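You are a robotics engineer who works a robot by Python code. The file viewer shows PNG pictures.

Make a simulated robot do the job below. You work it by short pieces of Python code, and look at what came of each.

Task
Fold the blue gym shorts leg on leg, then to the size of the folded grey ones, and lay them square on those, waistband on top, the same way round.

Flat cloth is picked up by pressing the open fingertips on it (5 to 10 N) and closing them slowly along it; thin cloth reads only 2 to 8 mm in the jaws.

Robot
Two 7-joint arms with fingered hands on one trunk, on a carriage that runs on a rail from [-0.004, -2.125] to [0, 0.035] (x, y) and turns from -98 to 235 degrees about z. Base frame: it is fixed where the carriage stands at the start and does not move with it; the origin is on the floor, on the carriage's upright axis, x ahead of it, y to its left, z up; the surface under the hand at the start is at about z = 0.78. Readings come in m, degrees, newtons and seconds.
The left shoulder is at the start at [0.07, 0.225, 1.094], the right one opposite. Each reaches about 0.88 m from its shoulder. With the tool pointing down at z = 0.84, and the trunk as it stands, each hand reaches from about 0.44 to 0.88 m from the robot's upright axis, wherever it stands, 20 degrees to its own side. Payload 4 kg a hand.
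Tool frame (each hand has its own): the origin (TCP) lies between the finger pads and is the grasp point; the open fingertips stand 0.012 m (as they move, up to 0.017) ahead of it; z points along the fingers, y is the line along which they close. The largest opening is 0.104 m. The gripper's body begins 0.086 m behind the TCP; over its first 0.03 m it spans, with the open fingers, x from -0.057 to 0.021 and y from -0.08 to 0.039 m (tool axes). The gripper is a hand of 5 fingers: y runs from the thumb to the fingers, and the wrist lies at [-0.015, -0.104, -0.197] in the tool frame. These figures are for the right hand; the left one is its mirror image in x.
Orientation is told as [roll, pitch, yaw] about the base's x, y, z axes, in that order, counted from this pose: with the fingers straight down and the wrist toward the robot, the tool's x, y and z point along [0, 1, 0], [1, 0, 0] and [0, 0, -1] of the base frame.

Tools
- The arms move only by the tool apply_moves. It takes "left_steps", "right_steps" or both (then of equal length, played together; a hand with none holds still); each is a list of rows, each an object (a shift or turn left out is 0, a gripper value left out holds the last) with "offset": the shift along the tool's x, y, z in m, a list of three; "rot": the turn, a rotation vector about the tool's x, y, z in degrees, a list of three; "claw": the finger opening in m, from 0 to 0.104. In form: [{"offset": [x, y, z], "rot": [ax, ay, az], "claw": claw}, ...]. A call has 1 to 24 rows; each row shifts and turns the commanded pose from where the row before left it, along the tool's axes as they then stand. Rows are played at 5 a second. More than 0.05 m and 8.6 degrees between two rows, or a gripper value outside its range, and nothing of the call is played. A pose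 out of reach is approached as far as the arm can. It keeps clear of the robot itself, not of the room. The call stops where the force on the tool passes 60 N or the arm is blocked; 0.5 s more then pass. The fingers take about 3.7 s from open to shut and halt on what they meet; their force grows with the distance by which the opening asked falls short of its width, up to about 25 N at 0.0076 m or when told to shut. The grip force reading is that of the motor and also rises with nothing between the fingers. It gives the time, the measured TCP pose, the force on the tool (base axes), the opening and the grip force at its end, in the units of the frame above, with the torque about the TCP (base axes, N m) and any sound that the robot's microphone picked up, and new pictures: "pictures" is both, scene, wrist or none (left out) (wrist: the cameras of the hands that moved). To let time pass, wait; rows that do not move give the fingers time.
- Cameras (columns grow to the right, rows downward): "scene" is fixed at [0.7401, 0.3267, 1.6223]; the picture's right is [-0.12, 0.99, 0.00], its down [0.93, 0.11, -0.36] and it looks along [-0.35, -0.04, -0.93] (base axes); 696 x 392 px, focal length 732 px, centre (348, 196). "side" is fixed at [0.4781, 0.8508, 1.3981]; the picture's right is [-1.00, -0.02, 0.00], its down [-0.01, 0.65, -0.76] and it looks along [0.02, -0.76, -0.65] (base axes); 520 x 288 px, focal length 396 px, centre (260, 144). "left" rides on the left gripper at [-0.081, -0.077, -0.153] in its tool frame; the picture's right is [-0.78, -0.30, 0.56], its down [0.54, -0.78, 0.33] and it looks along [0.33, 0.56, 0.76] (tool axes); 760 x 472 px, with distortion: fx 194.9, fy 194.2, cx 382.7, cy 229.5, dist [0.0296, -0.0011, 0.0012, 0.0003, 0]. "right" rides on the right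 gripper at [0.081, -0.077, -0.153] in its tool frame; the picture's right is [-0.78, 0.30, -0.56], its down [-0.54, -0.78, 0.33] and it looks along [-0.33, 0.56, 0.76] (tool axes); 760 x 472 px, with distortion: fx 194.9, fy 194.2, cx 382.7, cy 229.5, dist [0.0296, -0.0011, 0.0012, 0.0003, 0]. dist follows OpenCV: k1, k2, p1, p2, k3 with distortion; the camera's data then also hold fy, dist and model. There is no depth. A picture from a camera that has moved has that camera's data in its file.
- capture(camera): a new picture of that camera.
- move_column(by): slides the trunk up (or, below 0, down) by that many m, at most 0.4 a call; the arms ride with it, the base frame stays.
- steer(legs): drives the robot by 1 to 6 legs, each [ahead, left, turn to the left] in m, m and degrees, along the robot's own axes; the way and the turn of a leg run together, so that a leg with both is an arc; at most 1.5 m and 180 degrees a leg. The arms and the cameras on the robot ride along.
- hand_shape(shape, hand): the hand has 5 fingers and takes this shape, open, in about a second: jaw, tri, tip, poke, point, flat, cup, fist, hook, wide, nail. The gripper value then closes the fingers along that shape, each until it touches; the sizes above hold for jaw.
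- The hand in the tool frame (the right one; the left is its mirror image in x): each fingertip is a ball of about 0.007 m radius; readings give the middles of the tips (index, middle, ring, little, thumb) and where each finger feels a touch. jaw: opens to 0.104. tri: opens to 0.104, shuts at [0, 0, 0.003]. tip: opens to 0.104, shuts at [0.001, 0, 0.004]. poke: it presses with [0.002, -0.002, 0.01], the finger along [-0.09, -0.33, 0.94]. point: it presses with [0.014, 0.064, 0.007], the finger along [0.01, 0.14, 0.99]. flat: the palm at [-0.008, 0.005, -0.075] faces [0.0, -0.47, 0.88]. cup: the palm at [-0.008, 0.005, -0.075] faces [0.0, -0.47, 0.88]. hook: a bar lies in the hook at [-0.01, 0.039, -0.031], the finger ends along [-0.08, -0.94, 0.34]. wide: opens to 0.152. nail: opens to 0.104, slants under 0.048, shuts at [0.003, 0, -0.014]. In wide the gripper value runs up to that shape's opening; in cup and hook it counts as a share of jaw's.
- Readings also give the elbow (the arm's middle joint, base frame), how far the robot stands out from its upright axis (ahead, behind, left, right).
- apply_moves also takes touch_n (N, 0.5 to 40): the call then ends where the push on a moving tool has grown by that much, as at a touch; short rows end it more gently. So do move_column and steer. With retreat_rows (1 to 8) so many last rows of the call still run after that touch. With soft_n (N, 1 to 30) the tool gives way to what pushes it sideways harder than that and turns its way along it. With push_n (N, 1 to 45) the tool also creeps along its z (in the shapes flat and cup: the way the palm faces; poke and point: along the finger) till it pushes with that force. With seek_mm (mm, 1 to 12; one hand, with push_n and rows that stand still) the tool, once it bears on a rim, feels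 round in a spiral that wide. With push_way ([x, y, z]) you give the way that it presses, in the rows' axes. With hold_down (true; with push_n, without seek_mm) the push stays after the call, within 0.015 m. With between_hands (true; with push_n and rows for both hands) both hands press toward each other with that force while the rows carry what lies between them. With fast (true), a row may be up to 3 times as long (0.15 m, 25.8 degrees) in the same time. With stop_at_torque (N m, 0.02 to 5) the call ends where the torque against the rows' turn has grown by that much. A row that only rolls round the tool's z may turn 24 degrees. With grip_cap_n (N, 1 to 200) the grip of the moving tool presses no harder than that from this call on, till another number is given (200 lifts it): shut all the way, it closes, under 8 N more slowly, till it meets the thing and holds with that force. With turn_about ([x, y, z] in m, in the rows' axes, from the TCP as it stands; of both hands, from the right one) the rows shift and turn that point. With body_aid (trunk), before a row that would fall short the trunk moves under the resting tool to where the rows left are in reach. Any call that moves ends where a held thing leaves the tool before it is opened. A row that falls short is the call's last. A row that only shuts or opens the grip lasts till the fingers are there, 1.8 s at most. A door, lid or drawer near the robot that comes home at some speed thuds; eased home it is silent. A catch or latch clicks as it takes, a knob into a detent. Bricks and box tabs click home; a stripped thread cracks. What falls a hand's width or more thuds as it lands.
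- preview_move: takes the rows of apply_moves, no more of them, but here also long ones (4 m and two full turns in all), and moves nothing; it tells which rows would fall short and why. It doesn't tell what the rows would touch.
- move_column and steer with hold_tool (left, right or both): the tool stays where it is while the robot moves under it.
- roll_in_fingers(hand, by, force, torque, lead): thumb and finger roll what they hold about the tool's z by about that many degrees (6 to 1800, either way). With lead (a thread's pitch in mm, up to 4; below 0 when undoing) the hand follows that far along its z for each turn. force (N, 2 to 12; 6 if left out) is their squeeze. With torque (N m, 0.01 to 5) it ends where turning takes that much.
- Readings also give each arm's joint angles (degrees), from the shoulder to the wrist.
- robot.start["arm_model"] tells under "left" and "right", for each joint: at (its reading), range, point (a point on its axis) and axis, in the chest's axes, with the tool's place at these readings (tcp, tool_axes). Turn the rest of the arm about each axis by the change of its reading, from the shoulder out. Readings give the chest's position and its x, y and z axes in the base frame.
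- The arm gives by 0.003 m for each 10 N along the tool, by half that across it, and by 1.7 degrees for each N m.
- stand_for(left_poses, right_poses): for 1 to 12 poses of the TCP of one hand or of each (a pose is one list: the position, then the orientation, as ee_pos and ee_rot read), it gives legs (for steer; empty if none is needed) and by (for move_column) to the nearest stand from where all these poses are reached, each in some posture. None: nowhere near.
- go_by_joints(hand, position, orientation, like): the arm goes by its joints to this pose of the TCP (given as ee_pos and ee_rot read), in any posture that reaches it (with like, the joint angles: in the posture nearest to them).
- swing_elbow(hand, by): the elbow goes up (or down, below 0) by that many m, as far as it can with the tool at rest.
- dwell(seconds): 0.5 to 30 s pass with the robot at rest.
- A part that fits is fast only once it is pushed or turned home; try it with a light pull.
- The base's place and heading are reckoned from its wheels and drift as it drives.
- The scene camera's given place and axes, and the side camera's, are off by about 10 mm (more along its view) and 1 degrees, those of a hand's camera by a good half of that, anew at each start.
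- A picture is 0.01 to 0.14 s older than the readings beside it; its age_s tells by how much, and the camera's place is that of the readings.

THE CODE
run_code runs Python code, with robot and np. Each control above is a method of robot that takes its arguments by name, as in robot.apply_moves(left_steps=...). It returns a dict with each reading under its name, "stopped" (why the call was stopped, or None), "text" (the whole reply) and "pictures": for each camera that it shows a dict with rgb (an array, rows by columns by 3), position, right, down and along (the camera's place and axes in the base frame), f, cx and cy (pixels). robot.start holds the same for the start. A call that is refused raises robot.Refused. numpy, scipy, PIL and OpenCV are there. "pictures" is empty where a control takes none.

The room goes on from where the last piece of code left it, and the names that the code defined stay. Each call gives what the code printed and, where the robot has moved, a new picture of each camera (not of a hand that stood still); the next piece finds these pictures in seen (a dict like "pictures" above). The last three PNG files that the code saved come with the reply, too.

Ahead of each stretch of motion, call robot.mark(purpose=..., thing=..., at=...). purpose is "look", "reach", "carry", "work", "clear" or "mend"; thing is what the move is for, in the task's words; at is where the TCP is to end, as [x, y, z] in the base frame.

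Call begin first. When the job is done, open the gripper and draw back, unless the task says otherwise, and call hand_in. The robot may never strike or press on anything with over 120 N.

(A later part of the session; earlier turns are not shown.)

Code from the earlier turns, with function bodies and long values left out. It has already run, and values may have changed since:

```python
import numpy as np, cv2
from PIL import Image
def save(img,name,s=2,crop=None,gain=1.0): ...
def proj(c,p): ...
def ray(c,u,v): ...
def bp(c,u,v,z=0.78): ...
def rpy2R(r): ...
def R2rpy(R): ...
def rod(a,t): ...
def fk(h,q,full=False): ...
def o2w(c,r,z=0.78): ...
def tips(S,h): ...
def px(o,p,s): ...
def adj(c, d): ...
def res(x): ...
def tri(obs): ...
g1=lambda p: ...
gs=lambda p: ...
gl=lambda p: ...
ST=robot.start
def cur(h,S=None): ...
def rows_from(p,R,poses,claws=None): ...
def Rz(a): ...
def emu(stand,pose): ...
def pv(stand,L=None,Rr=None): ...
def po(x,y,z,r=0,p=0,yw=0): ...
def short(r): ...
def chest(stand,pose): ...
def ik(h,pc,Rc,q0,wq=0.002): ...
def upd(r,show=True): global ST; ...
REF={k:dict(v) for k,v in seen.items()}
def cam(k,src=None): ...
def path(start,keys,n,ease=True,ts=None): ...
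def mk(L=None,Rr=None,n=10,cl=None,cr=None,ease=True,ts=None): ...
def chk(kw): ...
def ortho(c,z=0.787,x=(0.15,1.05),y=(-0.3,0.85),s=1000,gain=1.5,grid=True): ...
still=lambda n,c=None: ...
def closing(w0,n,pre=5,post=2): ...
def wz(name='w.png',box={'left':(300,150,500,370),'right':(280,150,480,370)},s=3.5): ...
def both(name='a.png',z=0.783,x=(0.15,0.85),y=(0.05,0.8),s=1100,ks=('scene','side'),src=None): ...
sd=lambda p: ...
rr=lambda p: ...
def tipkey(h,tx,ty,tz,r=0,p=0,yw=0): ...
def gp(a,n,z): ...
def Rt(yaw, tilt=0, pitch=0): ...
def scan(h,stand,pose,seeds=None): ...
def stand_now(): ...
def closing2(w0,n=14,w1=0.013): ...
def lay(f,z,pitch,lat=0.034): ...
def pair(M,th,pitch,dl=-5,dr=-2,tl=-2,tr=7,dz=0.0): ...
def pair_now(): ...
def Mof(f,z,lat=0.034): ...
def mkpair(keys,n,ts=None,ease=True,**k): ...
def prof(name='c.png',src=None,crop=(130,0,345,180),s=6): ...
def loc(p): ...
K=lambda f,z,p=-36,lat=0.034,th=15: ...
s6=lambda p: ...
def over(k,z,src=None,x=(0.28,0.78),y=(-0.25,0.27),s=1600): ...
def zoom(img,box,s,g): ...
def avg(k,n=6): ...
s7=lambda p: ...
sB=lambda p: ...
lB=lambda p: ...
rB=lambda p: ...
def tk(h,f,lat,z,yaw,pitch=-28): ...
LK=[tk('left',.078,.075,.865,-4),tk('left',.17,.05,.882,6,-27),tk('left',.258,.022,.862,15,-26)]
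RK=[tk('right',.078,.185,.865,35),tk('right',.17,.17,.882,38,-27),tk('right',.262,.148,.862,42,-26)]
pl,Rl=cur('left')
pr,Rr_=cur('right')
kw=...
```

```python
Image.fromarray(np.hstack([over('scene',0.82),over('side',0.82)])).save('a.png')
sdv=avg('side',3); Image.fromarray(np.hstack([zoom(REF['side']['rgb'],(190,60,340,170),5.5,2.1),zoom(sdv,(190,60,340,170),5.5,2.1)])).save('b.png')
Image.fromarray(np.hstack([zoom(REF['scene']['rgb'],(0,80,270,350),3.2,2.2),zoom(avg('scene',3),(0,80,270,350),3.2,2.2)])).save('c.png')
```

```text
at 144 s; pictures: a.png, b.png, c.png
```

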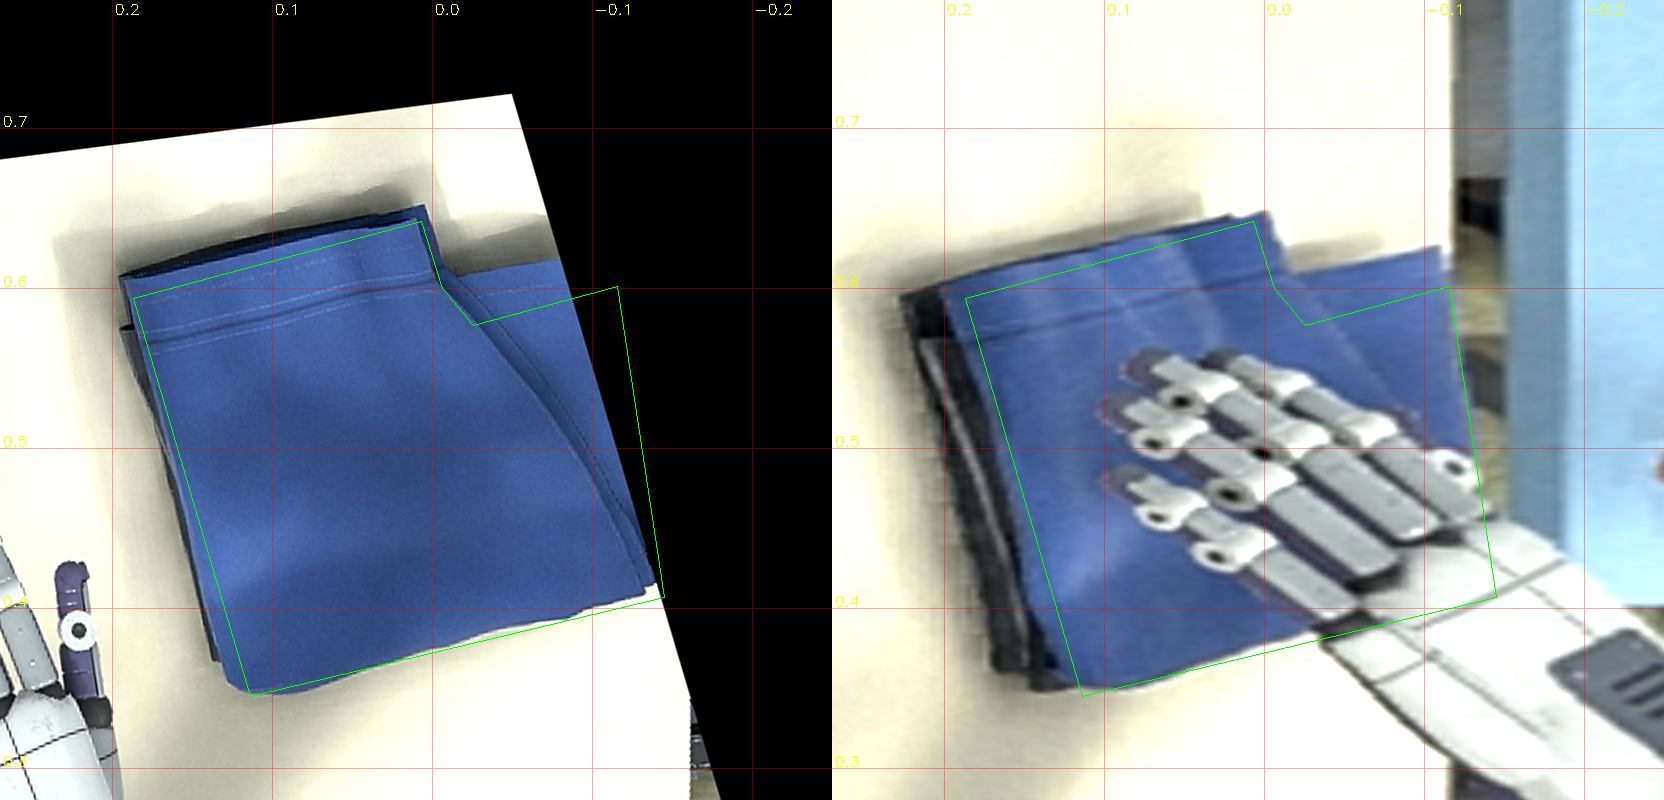

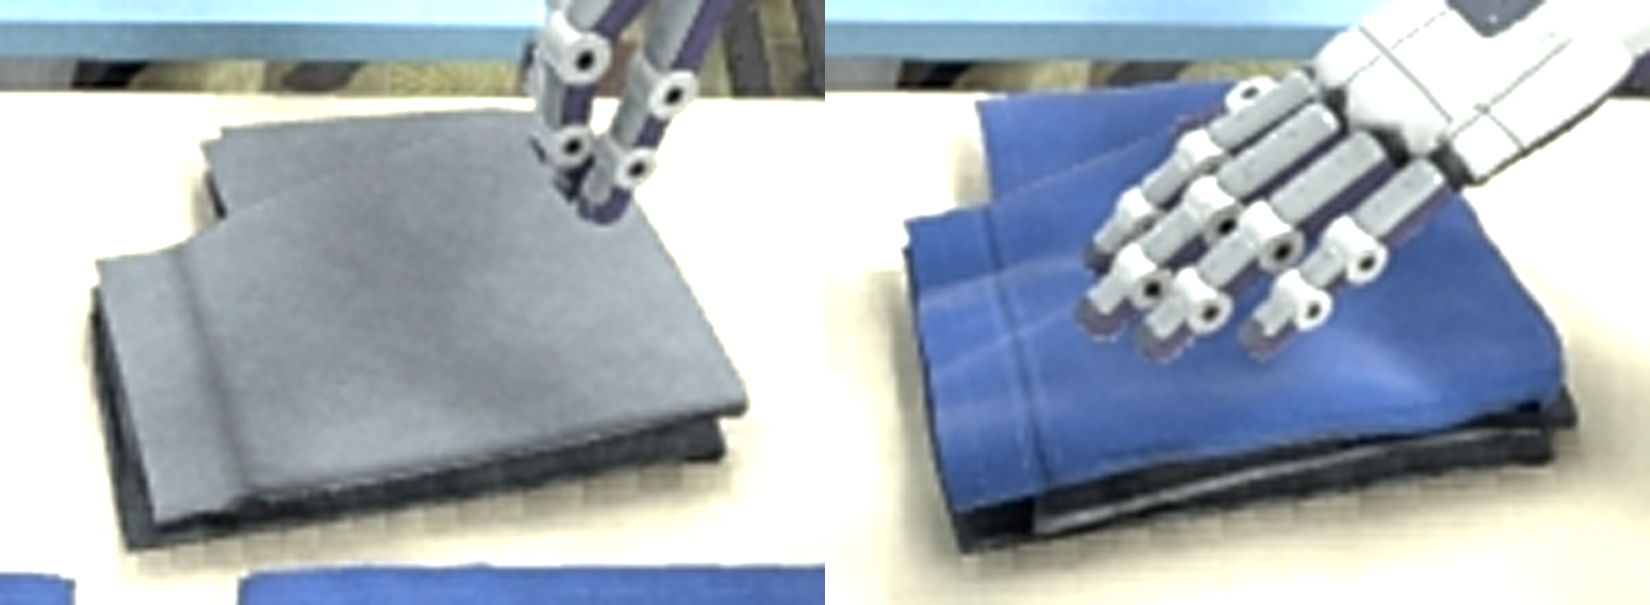

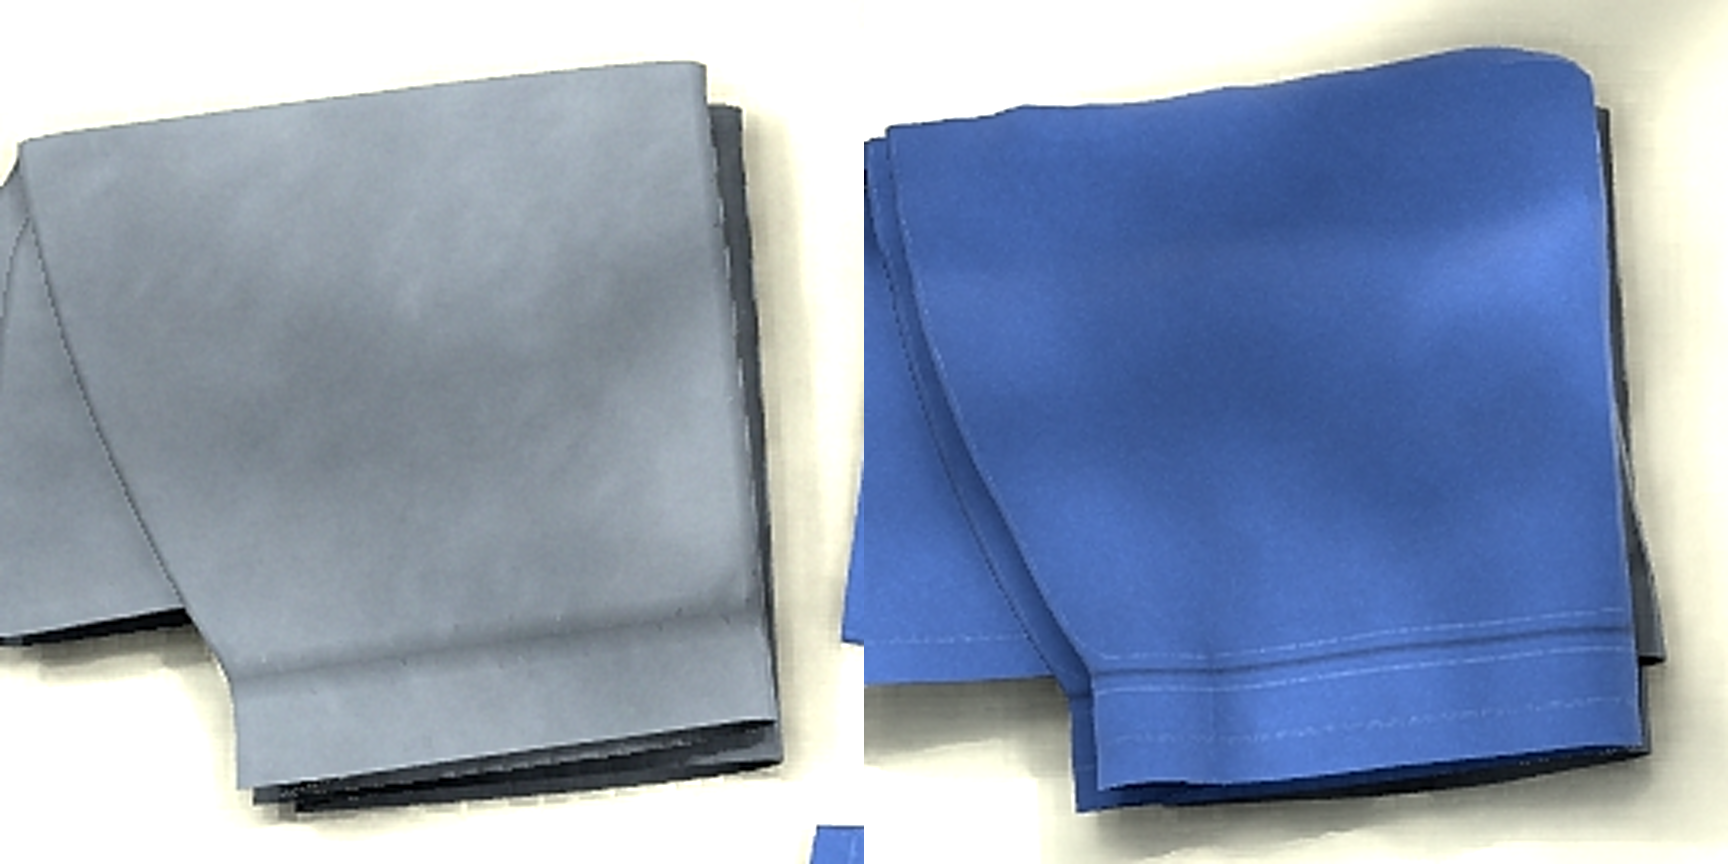

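```python
r=upd(robot.hand_shape(shape='jaw',hand='left'),False)
r=upd(robot.hand_shape(shape='jaw',hand='right'))
```

```text
t 145.5 stopped None base [0.0, -0.1593, 32.9] chest [-0.0004, -0.1602, 1.2506]
left [0.4404, 0.2695, 0.9689] [0.5, -7.9, 25.0] F [0.1, -0.2, -0.2] w 0.1032 g 0.1 q [63.1, 39.9, -73.6, 107.0, 31.7, -70.1, 60.7]
right [0.5225, -0.229, 0.9786] [-0.5, -7.9, 22.3] F [-0.2, 0.0, 0.4] w 0.0997 g 0.1 q [23.2, 94.4, -49.0, 143.8, 23.2, -60.1, 85.5]
at 146 s; pictures: scene, right, left, side
```

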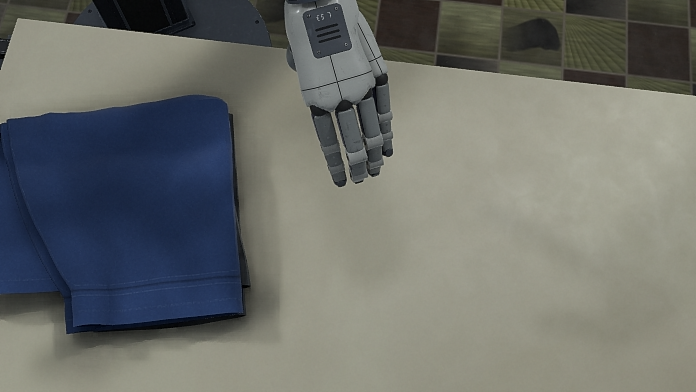

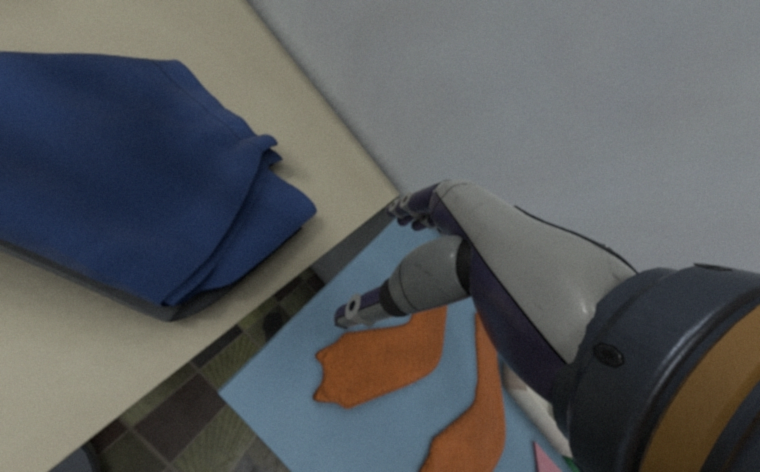

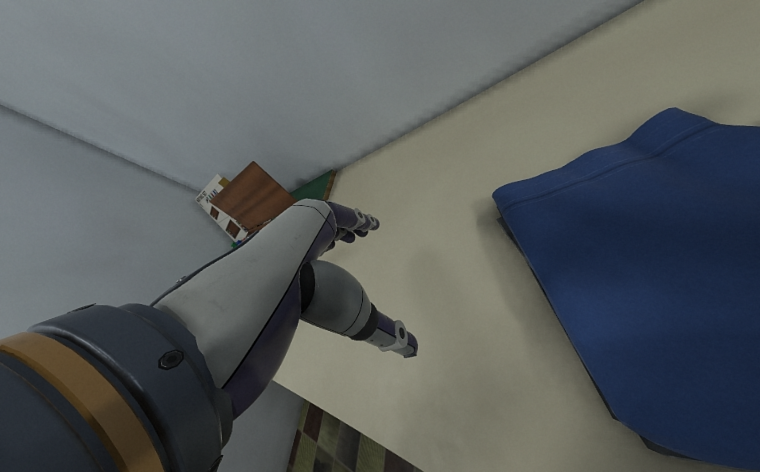

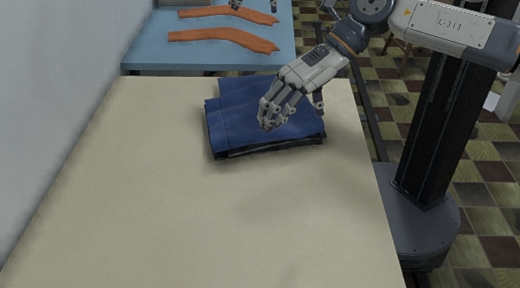

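Request:
hand_in()

```text
Handed in.
```

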